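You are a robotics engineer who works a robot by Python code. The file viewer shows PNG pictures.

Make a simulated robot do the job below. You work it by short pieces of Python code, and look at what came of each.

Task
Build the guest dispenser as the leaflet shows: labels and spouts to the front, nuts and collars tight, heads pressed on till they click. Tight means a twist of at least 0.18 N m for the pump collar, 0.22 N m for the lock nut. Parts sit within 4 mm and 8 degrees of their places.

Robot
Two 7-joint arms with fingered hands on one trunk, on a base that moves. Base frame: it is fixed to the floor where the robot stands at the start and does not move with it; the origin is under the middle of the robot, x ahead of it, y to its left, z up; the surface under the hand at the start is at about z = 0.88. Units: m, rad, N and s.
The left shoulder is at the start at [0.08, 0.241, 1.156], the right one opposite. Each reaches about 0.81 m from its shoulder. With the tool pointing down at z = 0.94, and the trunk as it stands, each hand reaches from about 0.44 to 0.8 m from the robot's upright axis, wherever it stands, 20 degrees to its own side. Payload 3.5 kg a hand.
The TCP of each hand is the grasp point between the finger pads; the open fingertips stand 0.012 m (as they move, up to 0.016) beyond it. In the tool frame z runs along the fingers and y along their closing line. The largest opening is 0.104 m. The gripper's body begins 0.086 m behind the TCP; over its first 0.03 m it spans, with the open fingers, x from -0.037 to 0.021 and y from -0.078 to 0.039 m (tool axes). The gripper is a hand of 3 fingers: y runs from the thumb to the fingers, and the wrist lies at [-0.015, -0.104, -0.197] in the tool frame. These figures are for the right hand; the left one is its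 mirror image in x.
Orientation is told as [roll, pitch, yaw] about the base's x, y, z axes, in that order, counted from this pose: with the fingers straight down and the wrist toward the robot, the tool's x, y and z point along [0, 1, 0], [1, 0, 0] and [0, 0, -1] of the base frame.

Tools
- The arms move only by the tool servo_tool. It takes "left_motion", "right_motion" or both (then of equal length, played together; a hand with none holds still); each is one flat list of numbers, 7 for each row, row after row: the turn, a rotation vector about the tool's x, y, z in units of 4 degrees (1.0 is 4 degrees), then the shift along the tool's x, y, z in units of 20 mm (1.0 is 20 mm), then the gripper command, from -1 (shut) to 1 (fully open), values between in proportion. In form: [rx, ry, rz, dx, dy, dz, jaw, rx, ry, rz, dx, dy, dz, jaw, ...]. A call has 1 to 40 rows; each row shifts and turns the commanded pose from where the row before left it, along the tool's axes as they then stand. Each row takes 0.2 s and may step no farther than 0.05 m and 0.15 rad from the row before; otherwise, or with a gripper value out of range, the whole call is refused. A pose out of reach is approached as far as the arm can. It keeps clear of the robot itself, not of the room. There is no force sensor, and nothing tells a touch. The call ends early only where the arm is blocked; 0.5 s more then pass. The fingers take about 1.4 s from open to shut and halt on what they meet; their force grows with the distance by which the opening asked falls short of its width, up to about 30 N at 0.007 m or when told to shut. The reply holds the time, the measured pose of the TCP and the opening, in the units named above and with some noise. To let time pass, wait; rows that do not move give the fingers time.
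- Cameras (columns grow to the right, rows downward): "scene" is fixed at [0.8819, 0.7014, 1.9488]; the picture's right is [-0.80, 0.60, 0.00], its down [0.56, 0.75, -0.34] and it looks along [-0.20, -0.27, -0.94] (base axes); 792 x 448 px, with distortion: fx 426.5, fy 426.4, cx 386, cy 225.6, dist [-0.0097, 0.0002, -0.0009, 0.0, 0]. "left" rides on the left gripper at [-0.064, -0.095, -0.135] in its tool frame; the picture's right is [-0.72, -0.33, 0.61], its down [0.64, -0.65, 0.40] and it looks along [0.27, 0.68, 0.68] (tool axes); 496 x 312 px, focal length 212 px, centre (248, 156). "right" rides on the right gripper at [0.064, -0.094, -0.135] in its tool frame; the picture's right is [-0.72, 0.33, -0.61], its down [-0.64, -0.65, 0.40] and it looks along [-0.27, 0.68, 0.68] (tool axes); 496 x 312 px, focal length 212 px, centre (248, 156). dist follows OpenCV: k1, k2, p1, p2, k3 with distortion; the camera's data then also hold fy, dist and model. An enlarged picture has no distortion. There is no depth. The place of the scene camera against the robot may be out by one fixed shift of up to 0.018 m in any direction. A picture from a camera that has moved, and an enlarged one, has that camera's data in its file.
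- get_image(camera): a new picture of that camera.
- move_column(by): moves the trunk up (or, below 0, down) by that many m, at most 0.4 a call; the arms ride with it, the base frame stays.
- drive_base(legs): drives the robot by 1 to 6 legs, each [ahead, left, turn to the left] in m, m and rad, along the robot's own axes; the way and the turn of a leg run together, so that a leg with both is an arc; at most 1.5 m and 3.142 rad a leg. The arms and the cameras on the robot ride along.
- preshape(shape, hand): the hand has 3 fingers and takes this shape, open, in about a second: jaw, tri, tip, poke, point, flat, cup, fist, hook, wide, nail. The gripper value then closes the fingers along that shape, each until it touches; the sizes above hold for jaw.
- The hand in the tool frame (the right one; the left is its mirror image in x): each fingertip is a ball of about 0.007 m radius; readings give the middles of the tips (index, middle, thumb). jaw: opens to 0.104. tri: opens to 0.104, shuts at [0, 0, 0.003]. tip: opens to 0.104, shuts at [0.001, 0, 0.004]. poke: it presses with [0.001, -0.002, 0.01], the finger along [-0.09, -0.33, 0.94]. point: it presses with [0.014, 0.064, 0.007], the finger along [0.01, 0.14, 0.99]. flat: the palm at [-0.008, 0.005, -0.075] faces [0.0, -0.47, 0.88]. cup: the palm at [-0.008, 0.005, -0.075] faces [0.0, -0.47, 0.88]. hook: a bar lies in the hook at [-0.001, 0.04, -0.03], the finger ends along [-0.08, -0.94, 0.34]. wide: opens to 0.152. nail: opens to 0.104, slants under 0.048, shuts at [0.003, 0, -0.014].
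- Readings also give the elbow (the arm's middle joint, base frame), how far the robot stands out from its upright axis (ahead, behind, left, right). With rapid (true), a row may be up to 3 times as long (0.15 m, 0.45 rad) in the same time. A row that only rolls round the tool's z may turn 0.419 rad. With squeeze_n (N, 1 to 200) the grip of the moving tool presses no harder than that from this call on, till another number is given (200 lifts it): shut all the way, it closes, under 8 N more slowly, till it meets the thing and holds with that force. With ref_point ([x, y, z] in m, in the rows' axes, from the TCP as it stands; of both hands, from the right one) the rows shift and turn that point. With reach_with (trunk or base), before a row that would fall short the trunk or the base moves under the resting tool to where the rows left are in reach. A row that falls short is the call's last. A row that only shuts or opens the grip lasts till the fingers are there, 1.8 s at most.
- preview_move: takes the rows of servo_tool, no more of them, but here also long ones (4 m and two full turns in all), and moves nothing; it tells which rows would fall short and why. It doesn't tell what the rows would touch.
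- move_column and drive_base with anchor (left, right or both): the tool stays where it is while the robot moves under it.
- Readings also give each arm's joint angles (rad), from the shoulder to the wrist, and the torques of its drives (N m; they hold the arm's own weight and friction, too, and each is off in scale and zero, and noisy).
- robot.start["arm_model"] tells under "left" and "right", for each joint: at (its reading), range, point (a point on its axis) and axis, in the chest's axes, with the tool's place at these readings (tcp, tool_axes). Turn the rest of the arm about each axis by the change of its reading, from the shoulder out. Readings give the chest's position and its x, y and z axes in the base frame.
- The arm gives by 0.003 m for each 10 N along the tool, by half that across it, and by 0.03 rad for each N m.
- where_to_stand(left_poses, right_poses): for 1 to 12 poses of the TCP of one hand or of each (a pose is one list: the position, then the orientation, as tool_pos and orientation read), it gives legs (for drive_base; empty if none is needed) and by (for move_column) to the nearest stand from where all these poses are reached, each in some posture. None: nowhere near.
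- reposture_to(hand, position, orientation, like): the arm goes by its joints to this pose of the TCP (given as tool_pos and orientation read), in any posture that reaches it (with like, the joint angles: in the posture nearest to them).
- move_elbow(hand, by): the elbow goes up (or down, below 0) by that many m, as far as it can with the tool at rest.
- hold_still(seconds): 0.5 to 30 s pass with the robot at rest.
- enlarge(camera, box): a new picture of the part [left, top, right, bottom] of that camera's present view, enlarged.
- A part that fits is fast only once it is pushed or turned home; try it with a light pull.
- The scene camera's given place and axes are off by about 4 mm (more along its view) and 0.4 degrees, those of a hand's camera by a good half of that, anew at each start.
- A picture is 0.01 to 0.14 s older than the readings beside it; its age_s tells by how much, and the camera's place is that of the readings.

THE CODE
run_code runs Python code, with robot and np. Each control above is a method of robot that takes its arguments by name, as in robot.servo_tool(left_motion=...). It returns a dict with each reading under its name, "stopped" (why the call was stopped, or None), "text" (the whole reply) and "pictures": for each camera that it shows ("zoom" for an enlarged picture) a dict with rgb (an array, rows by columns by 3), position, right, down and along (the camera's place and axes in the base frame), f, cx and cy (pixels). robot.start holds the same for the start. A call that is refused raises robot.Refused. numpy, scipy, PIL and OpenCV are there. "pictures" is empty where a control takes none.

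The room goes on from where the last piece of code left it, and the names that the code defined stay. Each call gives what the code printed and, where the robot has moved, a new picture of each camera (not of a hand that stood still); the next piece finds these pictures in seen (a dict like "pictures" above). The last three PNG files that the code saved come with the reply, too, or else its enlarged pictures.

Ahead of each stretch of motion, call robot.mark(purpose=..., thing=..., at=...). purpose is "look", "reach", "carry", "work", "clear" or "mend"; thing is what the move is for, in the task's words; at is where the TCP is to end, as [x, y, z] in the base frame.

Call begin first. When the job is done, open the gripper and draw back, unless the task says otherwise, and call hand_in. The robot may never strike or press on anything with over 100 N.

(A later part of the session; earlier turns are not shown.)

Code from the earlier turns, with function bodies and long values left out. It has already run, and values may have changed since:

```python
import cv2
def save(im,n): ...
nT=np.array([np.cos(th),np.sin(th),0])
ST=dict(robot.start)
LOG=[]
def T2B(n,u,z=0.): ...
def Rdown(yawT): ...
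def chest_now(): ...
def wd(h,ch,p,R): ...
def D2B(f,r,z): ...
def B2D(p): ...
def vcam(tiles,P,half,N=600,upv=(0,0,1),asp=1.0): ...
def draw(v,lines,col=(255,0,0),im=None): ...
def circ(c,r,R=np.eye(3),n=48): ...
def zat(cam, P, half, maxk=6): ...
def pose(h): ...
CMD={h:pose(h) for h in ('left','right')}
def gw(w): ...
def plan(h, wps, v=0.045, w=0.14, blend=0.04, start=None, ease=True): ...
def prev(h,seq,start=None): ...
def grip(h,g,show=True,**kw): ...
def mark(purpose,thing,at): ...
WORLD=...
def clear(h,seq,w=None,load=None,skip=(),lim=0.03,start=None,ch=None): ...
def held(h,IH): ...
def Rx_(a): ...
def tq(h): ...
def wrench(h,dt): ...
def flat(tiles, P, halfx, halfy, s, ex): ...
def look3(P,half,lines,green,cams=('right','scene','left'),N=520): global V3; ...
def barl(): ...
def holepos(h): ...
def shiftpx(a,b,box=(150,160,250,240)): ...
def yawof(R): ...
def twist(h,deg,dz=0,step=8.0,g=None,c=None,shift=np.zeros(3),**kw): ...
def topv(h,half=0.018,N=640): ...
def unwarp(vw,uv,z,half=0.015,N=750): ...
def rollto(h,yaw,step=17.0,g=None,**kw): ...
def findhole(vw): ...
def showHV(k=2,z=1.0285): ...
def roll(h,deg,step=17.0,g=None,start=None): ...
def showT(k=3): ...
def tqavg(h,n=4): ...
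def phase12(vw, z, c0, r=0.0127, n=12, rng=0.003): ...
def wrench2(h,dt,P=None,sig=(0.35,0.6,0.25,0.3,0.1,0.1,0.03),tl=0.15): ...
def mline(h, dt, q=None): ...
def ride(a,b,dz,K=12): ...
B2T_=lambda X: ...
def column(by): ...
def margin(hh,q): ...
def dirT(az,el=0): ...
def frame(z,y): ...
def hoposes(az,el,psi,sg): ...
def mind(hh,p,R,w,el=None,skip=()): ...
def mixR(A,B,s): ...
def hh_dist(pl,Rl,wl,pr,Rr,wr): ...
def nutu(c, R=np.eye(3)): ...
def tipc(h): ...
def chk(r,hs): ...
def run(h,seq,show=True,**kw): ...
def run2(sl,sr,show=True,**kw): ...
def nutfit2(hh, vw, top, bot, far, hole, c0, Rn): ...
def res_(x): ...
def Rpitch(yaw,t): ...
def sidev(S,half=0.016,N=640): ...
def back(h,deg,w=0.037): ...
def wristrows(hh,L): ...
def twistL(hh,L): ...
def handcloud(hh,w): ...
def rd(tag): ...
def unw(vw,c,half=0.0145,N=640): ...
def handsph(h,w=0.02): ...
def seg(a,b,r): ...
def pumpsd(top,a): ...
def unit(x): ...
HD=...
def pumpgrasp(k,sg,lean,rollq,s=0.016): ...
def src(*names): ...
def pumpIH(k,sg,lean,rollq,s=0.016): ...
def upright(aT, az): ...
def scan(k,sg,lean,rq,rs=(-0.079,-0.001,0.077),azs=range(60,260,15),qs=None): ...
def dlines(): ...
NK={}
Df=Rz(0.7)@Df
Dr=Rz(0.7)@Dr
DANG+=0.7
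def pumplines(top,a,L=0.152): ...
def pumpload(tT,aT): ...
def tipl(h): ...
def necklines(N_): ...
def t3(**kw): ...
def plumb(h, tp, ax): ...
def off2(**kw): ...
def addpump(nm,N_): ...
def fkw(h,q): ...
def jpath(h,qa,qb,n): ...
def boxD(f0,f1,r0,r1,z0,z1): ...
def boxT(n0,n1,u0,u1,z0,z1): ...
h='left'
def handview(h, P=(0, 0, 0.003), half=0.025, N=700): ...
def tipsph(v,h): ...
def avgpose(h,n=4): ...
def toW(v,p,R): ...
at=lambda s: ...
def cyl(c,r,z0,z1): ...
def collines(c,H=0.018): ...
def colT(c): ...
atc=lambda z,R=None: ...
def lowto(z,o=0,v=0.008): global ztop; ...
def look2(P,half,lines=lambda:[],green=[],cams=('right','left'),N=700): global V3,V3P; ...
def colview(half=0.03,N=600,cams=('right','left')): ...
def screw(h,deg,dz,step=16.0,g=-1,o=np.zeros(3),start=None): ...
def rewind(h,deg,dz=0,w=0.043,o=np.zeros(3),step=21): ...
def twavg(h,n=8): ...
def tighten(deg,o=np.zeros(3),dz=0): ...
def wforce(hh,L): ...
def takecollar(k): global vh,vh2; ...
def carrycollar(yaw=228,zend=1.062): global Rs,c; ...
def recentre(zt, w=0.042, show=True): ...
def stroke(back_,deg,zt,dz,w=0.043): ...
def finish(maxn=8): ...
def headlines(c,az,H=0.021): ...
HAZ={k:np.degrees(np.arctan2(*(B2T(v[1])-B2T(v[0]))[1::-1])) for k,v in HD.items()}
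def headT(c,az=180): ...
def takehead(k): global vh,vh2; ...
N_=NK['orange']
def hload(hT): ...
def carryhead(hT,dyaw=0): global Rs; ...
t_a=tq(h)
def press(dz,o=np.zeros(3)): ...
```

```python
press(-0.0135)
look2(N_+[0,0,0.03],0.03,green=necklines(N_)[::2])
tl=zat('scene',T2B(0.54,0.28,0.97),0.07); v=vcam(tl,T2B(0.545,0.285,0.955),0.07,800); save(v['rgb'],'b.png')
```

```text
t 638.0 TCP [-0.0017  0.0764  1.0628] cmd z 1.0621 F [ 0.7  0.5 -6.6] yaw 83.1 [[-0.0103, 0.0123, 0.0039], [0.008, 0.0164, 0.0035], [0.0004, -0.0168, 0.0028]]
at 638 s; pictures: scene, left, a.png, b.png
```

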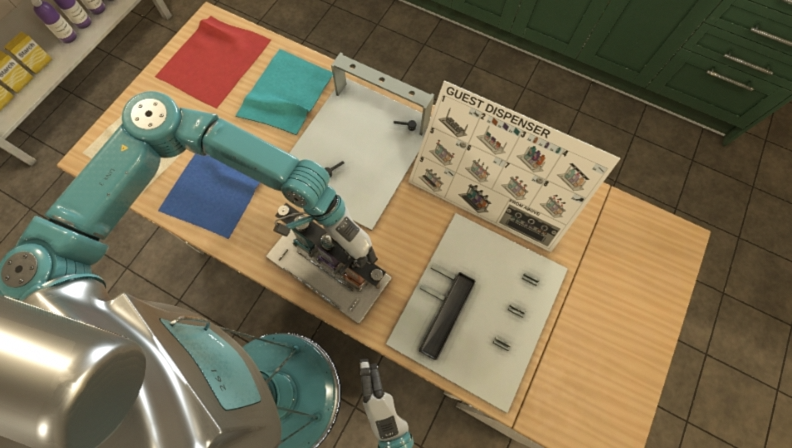

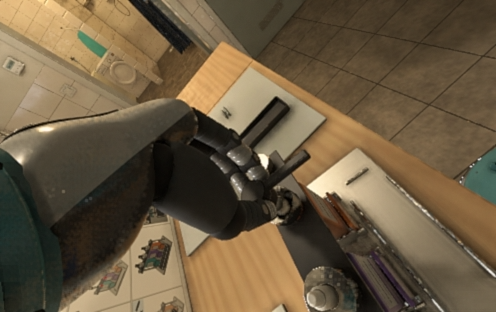

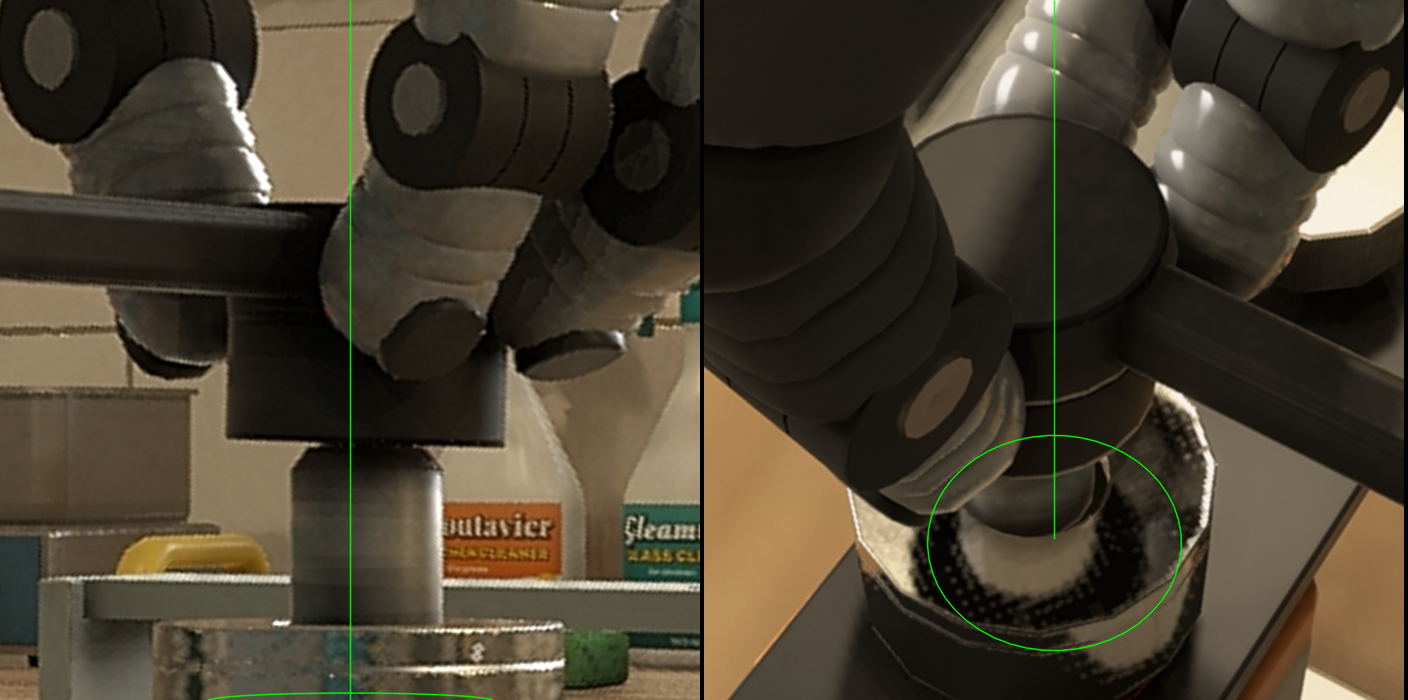

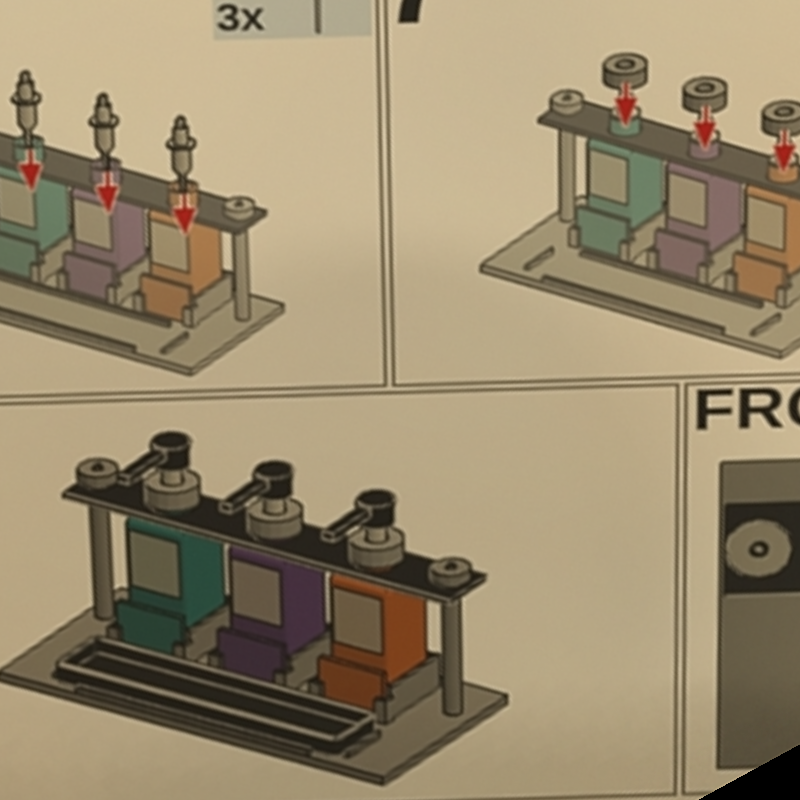

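```python
p,R=CMD[h]; mark('clear','head',p+[0,0,0.04])
run(h,[(p-[0,0,0.002],R,-1),(p-[0,0,0.004],R,-1)],show=False); grip(h,gw(0.036),show=False,squeeze_n=16)
def addhead(nm,N_):
    f1=cyl(N_,0.0123,1.045,1.0665); f2=seg(np.r_[N_[:2],1.062],np.r_[N_[:2],1.062]+Df*0.05,0.0055)
    WORLD['head_'+nm]=lambda P:np.minimum(f1(P),f2(P))
addhead('orange',N_); CMD[h]=avgpose(h); p,R=CMD[h]
k=1; Rc=Rdown(HAZ[k]+90); pc=HD[k][0]+[0,0,-0.0035]
seqA=plan(h,[(p+[0,0,0.04],R,gw(0.038)),(T2B(0.75,-0.07,1.07),mixR(R,Rc,0.6),gw(0.04)),(pc+[0,0,0.085]+nT*0.01,mixR(R,Rc,0.97),gw(0.04)),(pc+[0,0,0.03],Rc,gw(0.038),0.03)],blend=0.04,w=0.148)
clear(h,seqA); r=prev(h,seqA+[(pc,Rc,0)]); print(wd(h,chest_now(),pc,Rc))
if 'every row is in reach' in r['text']:
    mark('reach','head',pc); run(h,seqA); CMD[h]=avgpose(h)
    look3(HD[k][0]+dirT(HAZ[k])*0.018-[0,0,0.005],0.045,lambda:headlines(HD[k][0],HAZ[k]),[],cams=('left','scene'),N=760)
```

```text
clear: {'postR': (28, 1, 'z0.00'), 'nutR': (29, 1, 'z0.00'), 'H1': (20, 23, 'z0.00'), 'pump_orange': (14, 1, 'z0.00'), 'col_orange': (23, 1, 'z0.00'), 'head_orange': (6, 1, 'z0.00')} wrist dist 0.38..0.54 rows 23
24 rows: every row is in reach
left fingertips at the last pose, as now bent (base frame): [[0.667, 0.138, 0.903], [0.685, 0.137, 0.903], [0.679, 0.188, 0.904]]
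0.5480145371092481
t 646.3 left T [ 0.6852 -0.1322  0.9383] D [-0.1766 -0.1616  0.9383] oriT [-1.000e-01  0.000e+00 -1.181e+02] w 0.0389 | err mm [1.2 0.8 0.8] deg [ 0.    0.06 -0.05] 
   q [1.518, 0.314, -1.939, 1.011, 1.147, -1.538, 2.232] tq [14.67, 0.96, 4.91, -1.0, -0.78, -0.18, 0.08] el [ 0.9  -0.25  1.24] chest z 1.2903 stopped: None
at 646 s; pictures: scene, left, a.png
```

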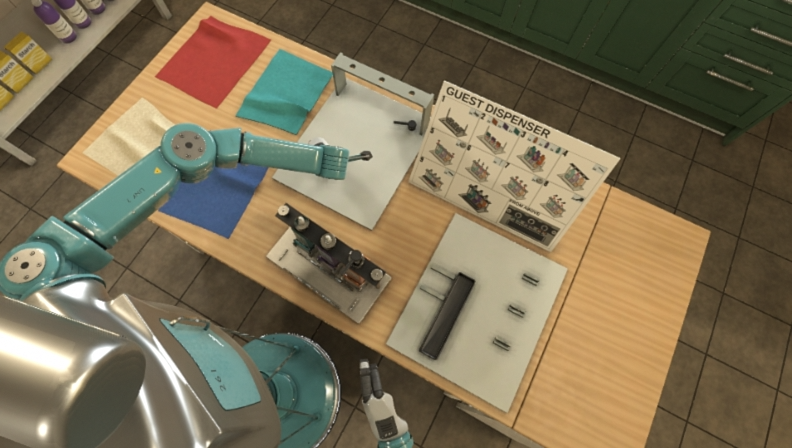

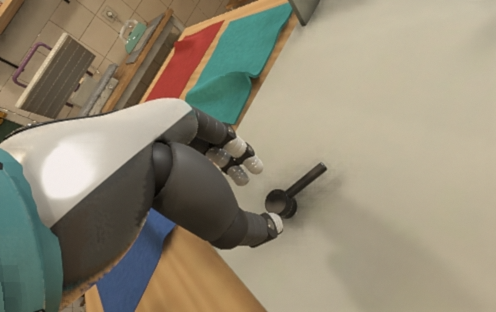

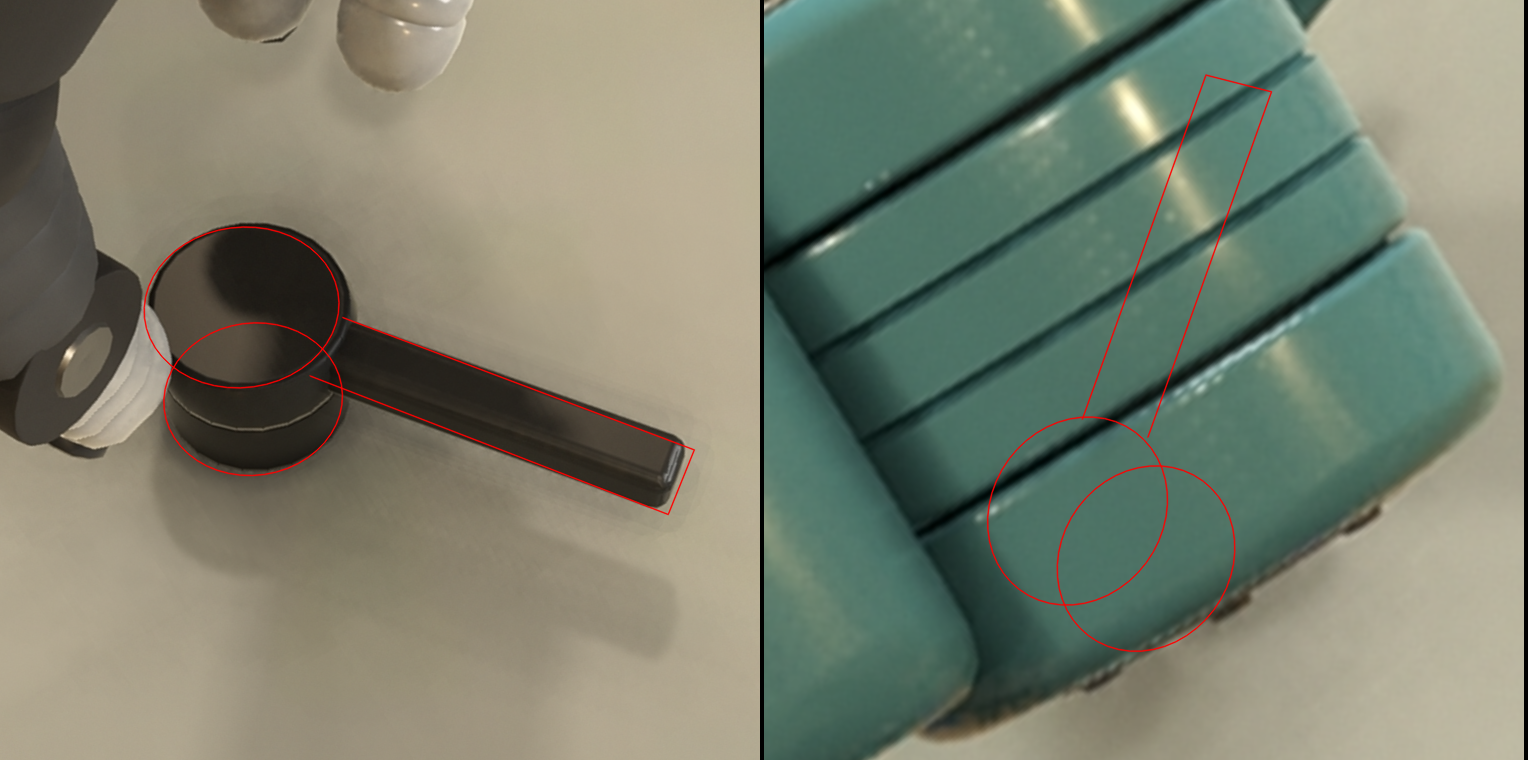

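```python
TLs=zat('scene',D2B(0.02,0,1.0),0.13)
v=flat(TLs,D2B(0.015,0,1.06),0.17,0.06,0.00022,Dr); vD=v
L=[circ(D2B(-0.001,r,1.0555),0.004) for r in (-0.079,-0.001)]+headlines(D2B(-0.001,0.077,1.0665),DANG)+[np.array([D2B(f,r,1.011) for f,r in ((-0.021,-0.147),(0.021,-0.147),(0.021,0.147),(-0.021,0.147),(-0.021,-0.147))])]
save(draw(v,L),'b.png')
N_=NK['purple']; takehead(1)
```

```text
t 649.0 left T [ 0.6823 -0.1339  0.9072] D [-0.1793 -0.1636  0.9072] oriT [-1.000e-01  0.000e+00 -1.182e+02] w 0.02 | err mm [-1.7 -0.9 -0.3] deg [ 0.01  0.11 -0.17] 
   q [1.449, 0.278, -1.939, 0.915, 1.119, -1.48, 2.217] tq [14.72, 0.21, 4.71, -1.07, -0.66, -0.22, 0.05] el [ 0.91 -0.24  1.22] chest z 1.2903 stopped: None
[[-0.0088, 0.0169, 0.0038], [0.0091, 0.0163, 0.0042], [-0.0008, -0.0153, 0.0024]]
t 650.1 left T [ 0.6844 -0.1337  0.9366] D [-0.1772 -0.1632  0.9366] oriT [-2.000e-01  1.000e-01 -1.182e+02] w 0.0199 | err mm [ 0.4 -0.7 -0.9] deg [ 0.13  0.22 -0.17] 
   q [1.517, 0.312, -1.951, 1.005, 1.152, -1.525, 2.234] tq [15.02, 0.52, 5.35, -1.25, -0.62, -0.29, -0.01] el [ 0.91 -0.25  1.24] chest z 1.2917 stopped: None
[[-0.0088, 0.0169, 0.0038], [0.0091, 0.0163, 0.0042], [-0.0005, -0.0169, 0.0016]]
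at 650 s; pictures: scene, left, b.png, a.png
```

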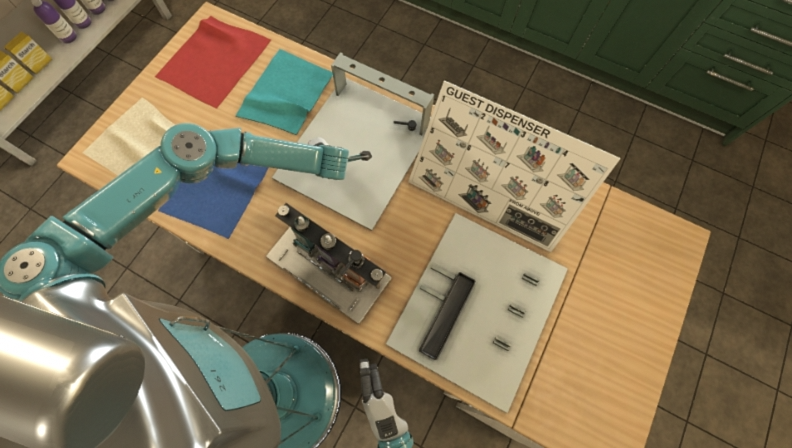

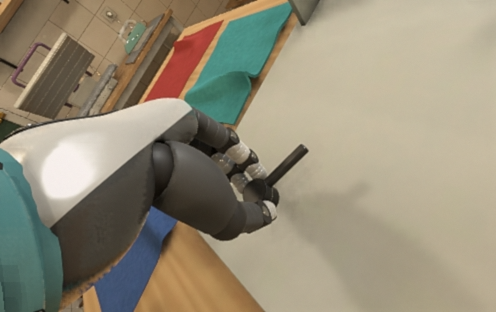

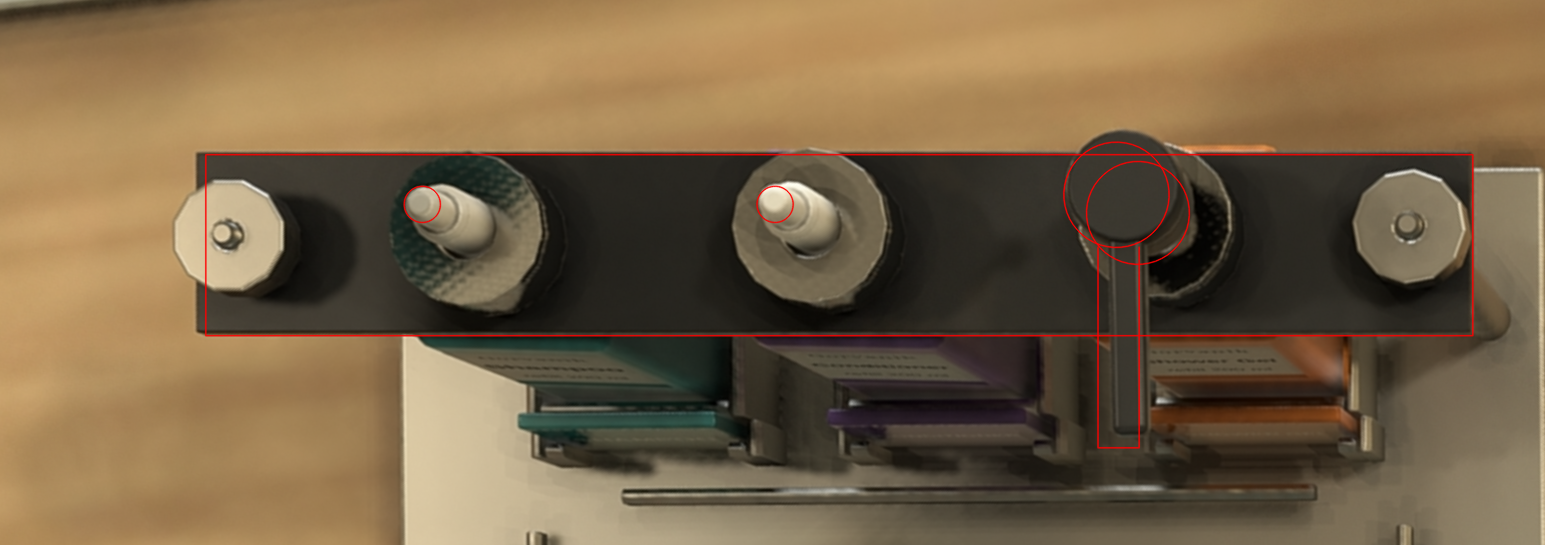

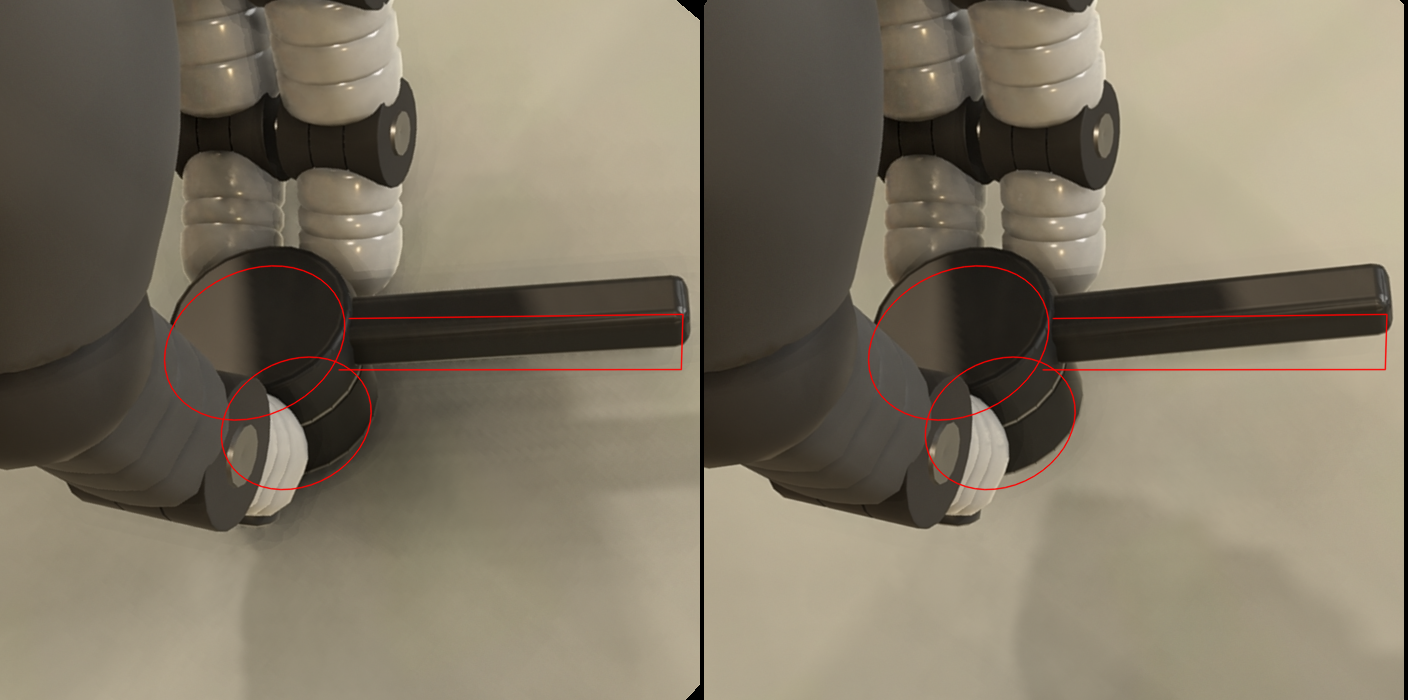

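```python
hT=np.array([-0.0003,0.0005,-0.0055]); seqC,r=carryhead(hT,dyaw=-6)
if 'every row is in reach' in r['text']:
    run(h,seqC); CMD[h]=avgpose(h); c,_=held(h,(hT,np.eye(3))); print(ST['left_fingertips'])
    look2(N_+[0,0,0.03],0.03,green=necklines(N_)[::2])
    v=flat(zat('scene',c+Df*0.02,0.05),c+Df*0.02,0.05,0.05,0.00016,Dr); save(draw(v,headlines(c,DANG)),'b.png')
```

```text
clear: {'pump_purple': (3, 25, 'load'), 'col_purple': (28, 25, 'load')} wrist dist 0.37..0.53 rows 25
26 rows: every row is in reach
left fingertips at the last pose, as now bent (base frame): [[0.801, 0.387, 1.049], [0.783, 0.383, 1.049], [0.799, 0.353, 1.051]]
t 655.7 left T [0.8764 0.0063 1.0727] D [-0.0032 -0.0012  1.0727] oriT [ 0.2  0.2 77.3] w 0.0199 | err mm [-1.8  0.5 -2.8] deg [-0.26  0.12  0.16] 
   q [1.756, 0.677, -1.784, 1.777, 1.927, -0.829, -0.504] tq [11.8, 0.33, 8.07, -0.41, 0.36, 0.36, 0.06] el [ 0.91 -0.36  1.32] chest z 1.2922 stopped: None
[[-0.0088, 0.0169, 0.0038], [0.0084, 0.0161, 0.0028], [0.0005, -0.0169, 0.0019]]
at 656 s; pictures: scene, left, a.png, b.png
```

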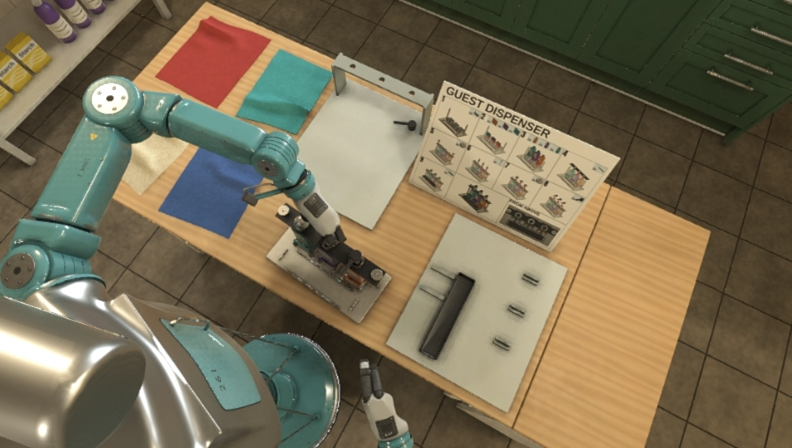

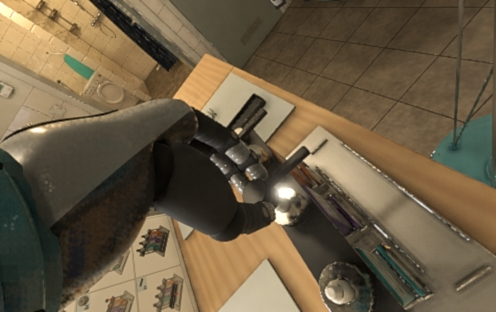

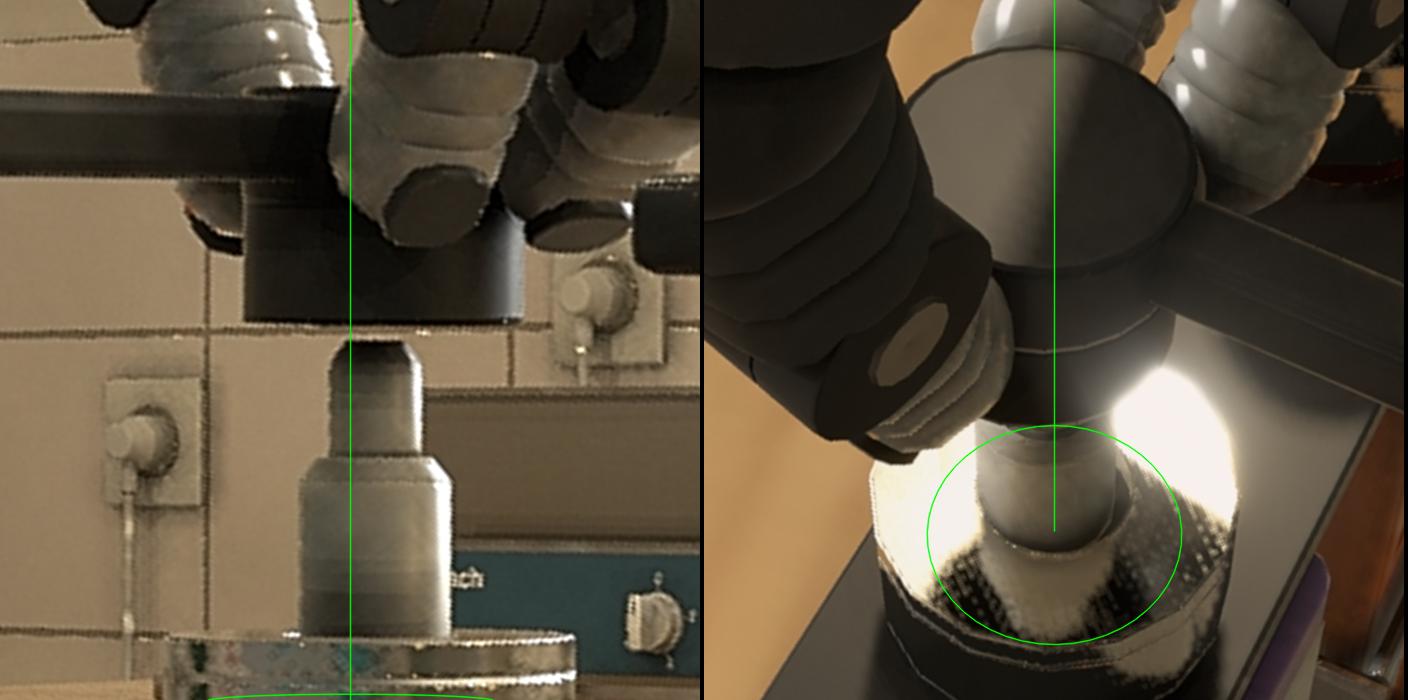

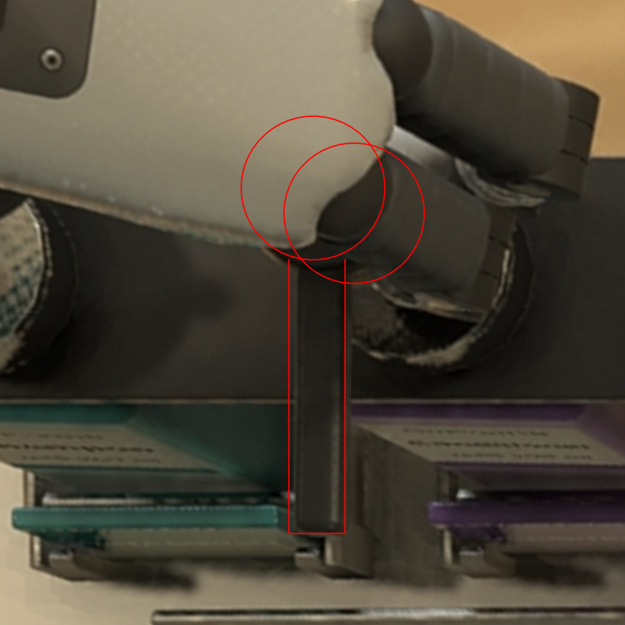

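```python
t_a=tq(h); o=off2(right=7,left=2); p,R=CMD[h]
run(h,plan(h,[(p-o-[0,0,0.001],R,None,0.002),(p-o-[0,0,0.0065],R,None,0.003)],blend=0.001)); print(wrench(h,tq(h)-t_a),wforce(h,LOG[-1]),ST['left_fingertips'])
look2(N_+[0,0,0.03],0.03,green=necklines(N_)[::2])
```

```text
offset D mm [-0.2  0.7]
t 656.5 left T [0.8778 0.0042 1.0684] D [-0.0017 -0.0032  1.0684] oriT [ 0.2  0.2 77.3] w 0.0198 | err mm [ 1.1 -1.2  1.8] deg [ 0.13  0.15 -0.14] 
   q [1.745, 0.681, -1.785, 1.778, 1.92, -0.82, -0.51] tq [10.9, 0.03, 6.74, -0.74, -0.02, 0.15, -0.03] el [ 0.91 -0.36  1.31] chest z 1.2922 stopped: None
(array([ 1.1, -0.1,  3.4]), array([0.09, 0.  , 0.02])) (array([-2., -2.]), np.float64(-0.058)) [[-0.0088, 0.0169, 0.0038], [0.0084, 0.0161, 0.0028], [0.0005, -0.0169, 0.0019]]
at 656 s; pictures: scene, left, a.png
```

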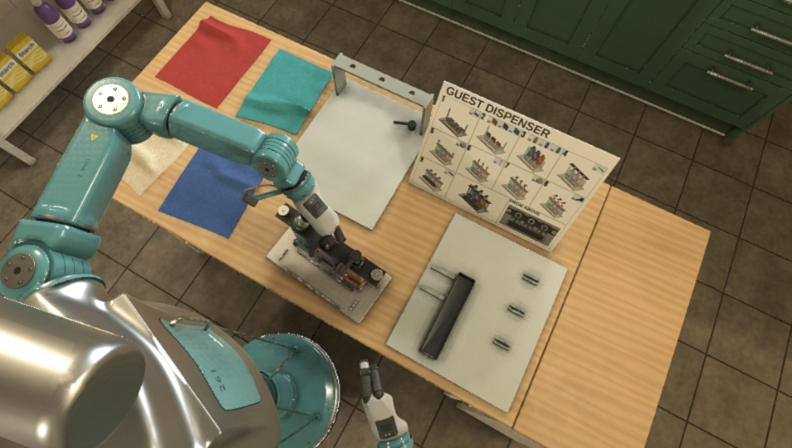

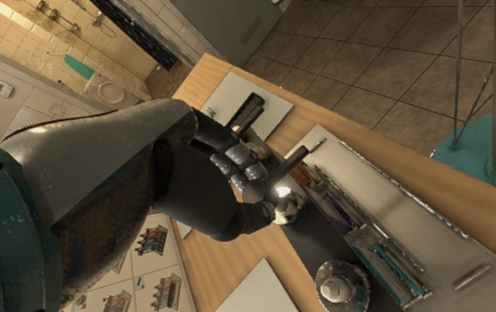

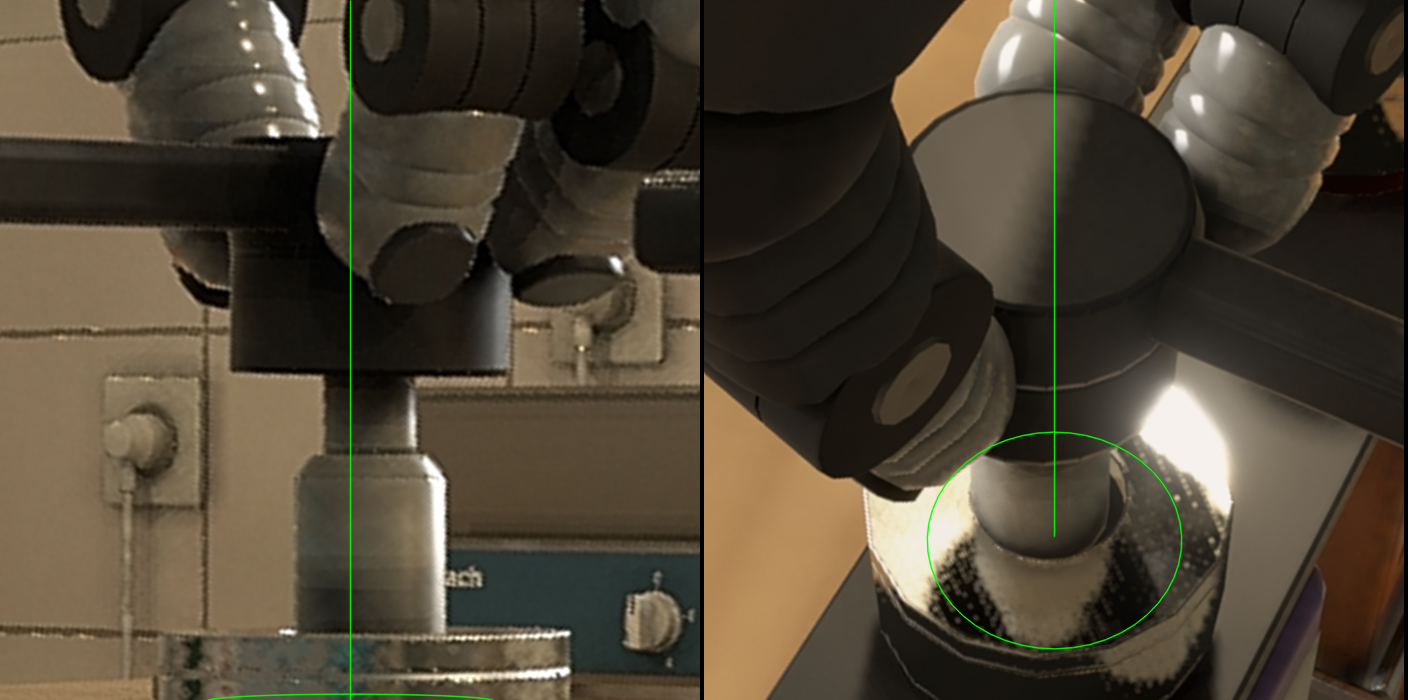

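```python
mark('work','head',N_+[0,0,0.036])
grip(h,-1,squeeze_n=26,show=False); print(ST['left_fingertips'],wforce(h,LOG[-1]))
press(0.0165)
look2(N_+[0,0,0.03],0.03,green=necklines(N_)[::2])
```

```text
[[-0.0086, 0.015, 0.0029], [0.0102, 0.0148, 0.003], [0.0, -0.0155, 0.0023]] (array([-1. , -1.9]), np.float64(-0.077))
t 658.8 TCP [-4.3000e-03 -9.0000e-04  1.0592e+00] cmd z 1.0501 F [ 3.5 -2.1 21. ] yaw 77.5 [[-0.009, 0.0139, 0.0031], [0.0101, 0.0141, 0.0035], [0.0, -0.0155, 0.0023]]
at 659 s; pictures: scene, left, a.png
```

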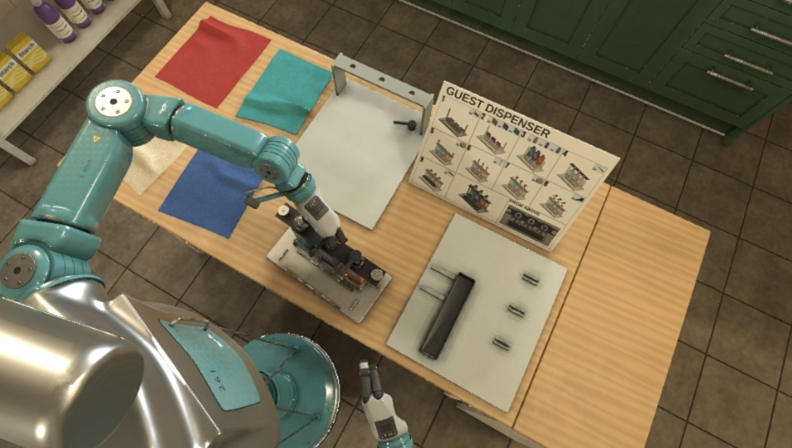

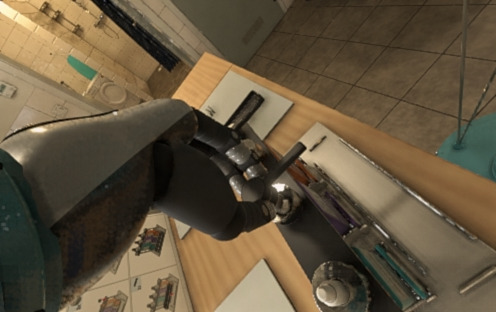

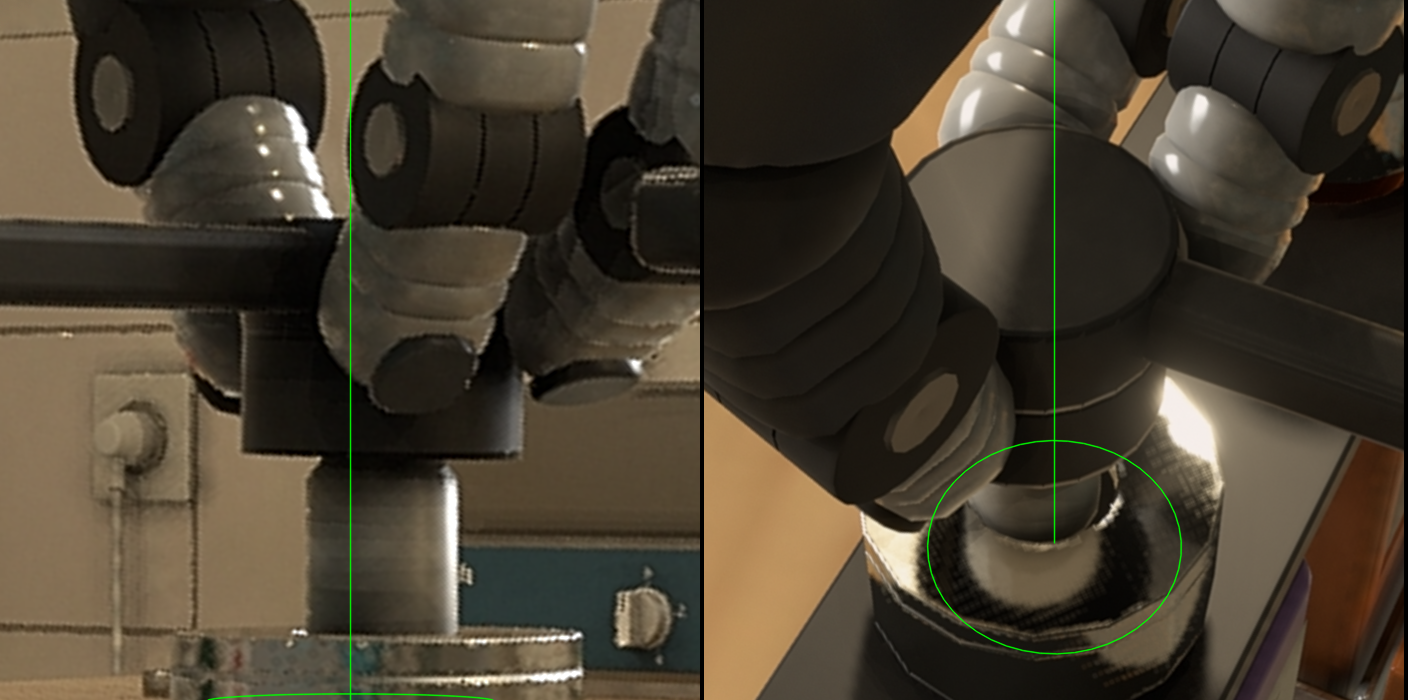

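```python
press(-0.0125)
look2(N_+[0,0,0.03],0.03,green=necklines(N_)[::2])
c=np.r_[N_[:2],1.0665]; v=flat(zat('scene',c+Df*0.02,0.06),c+Df*0.02+Dr*0.035,0.075,0.05,0.00016,Dr); save(draw(v,headlines(c,DANG)),'b.png')
```

```text
t 660.1 TCP [-0.0028 -0.0022  1.062 ] cmd z 1.0626 F [-0.6  0.5 -2.6] yaw 77.4 [[-0.0097, 0.0153, 0.0042], [0.01, 0.0152, 0.0028], [-0.0003, -0.0158, 0.0028]]
at 660 s; pictures: scene, a.png, b.png
```

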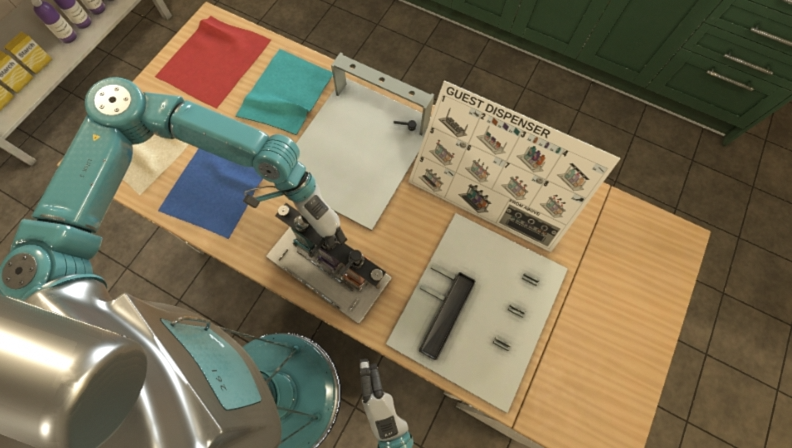

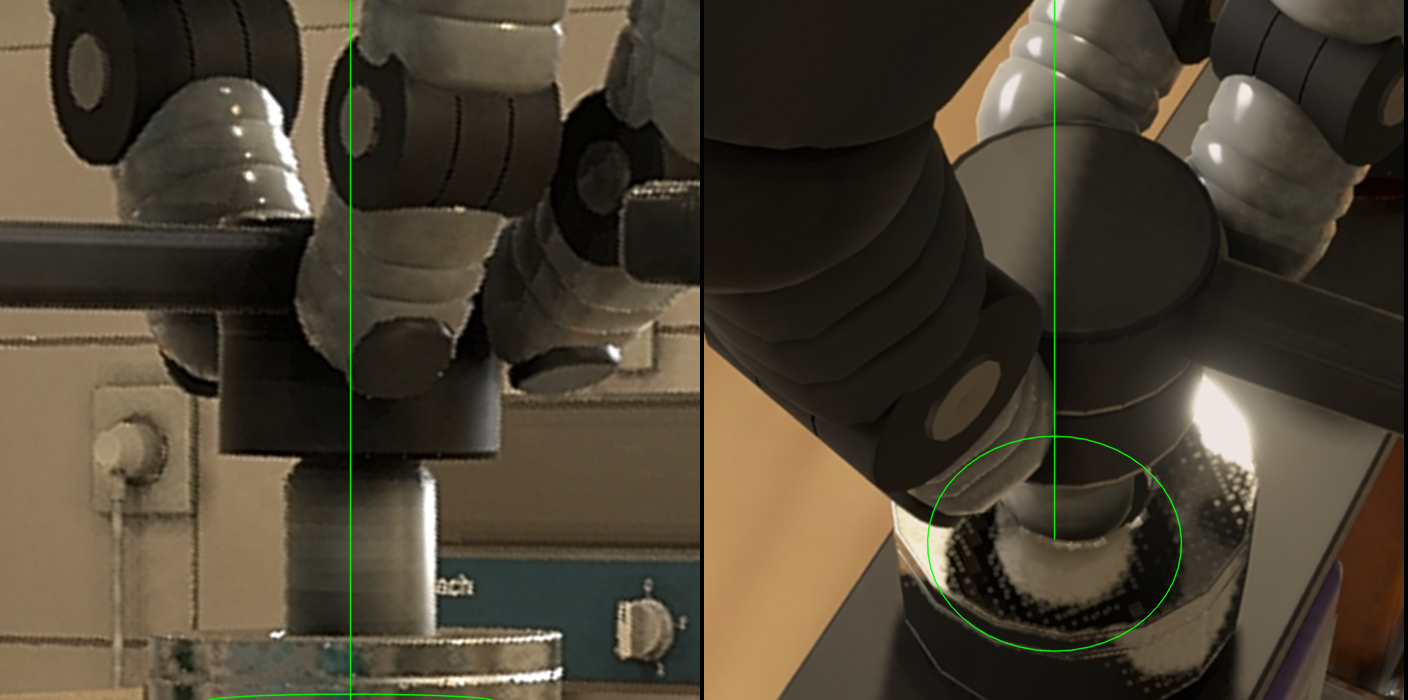

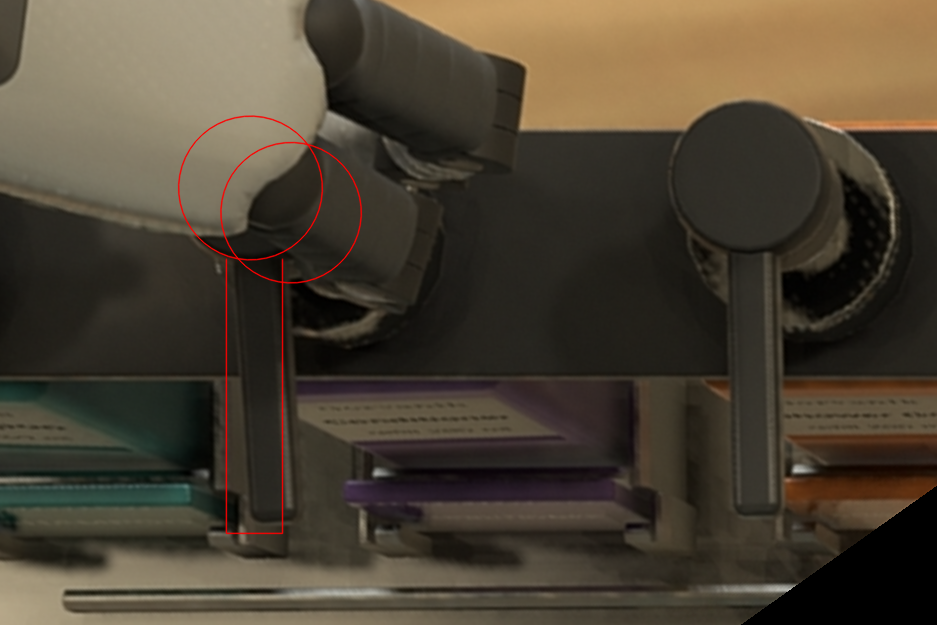

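```python
def frontview(name='b.png'):
    P=D2B(0.022,0,0.975); tl=zat('scene',P,0.11); v=flat(tl,P-Dr*0.0+Df*0.003,0.125,0.03,0.00016,Dr)
    im=np.clip((v['rgb']/255.)**0.6*300,0,255).astype(np.uint8)
    for y in range(40,im.shape[0],40): cv2.line(im,(0,y),(im.shape[1],y),(255,0,0),1)
    im2=np.clip((v['rgb']/255.)**0.6*300,0,255).astype(np.uint8)
    save(np.vstack([im,im2]),name); return v
vF=frontview()
```

```text
at 660 s; pictures: b.png
```

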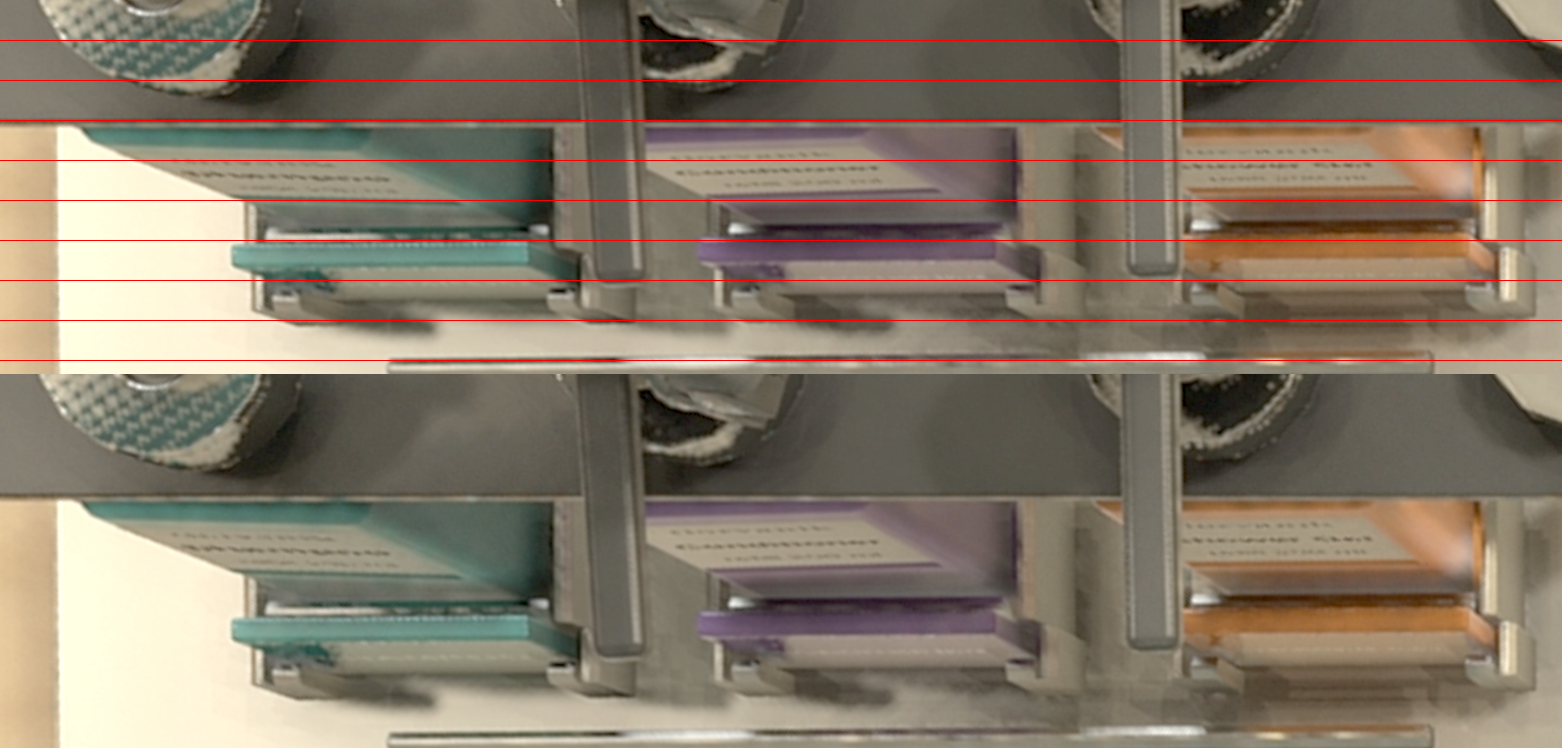

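```python
press(-0.002); look2(N_+[0,0,0.03],0.03,green=necklines(N_)[::2])
p,R=CMD[h]; cT=np.array([0.0003,0,0]); run(h,screw(h,4,0.0045,step=2),show=False); print(wforce(h,LOG[-1]))
vF=frontview()
```

```text
t 660.5 TCP [-0.0028 -0.0021  1.0625] cmd z 1.0646 F [-1.6 -0.1 -7.8] yaw 77.4 [[-0.0097, 0.0153, 0.0042], [0.01, 0.0152, 0.0028], [-0.0009, -0.0153, 0.0029]]
(array([0.5, 0.1]), np.float64(0.037))
at 661 s; pictures: scene, left, a.png, b.png
```

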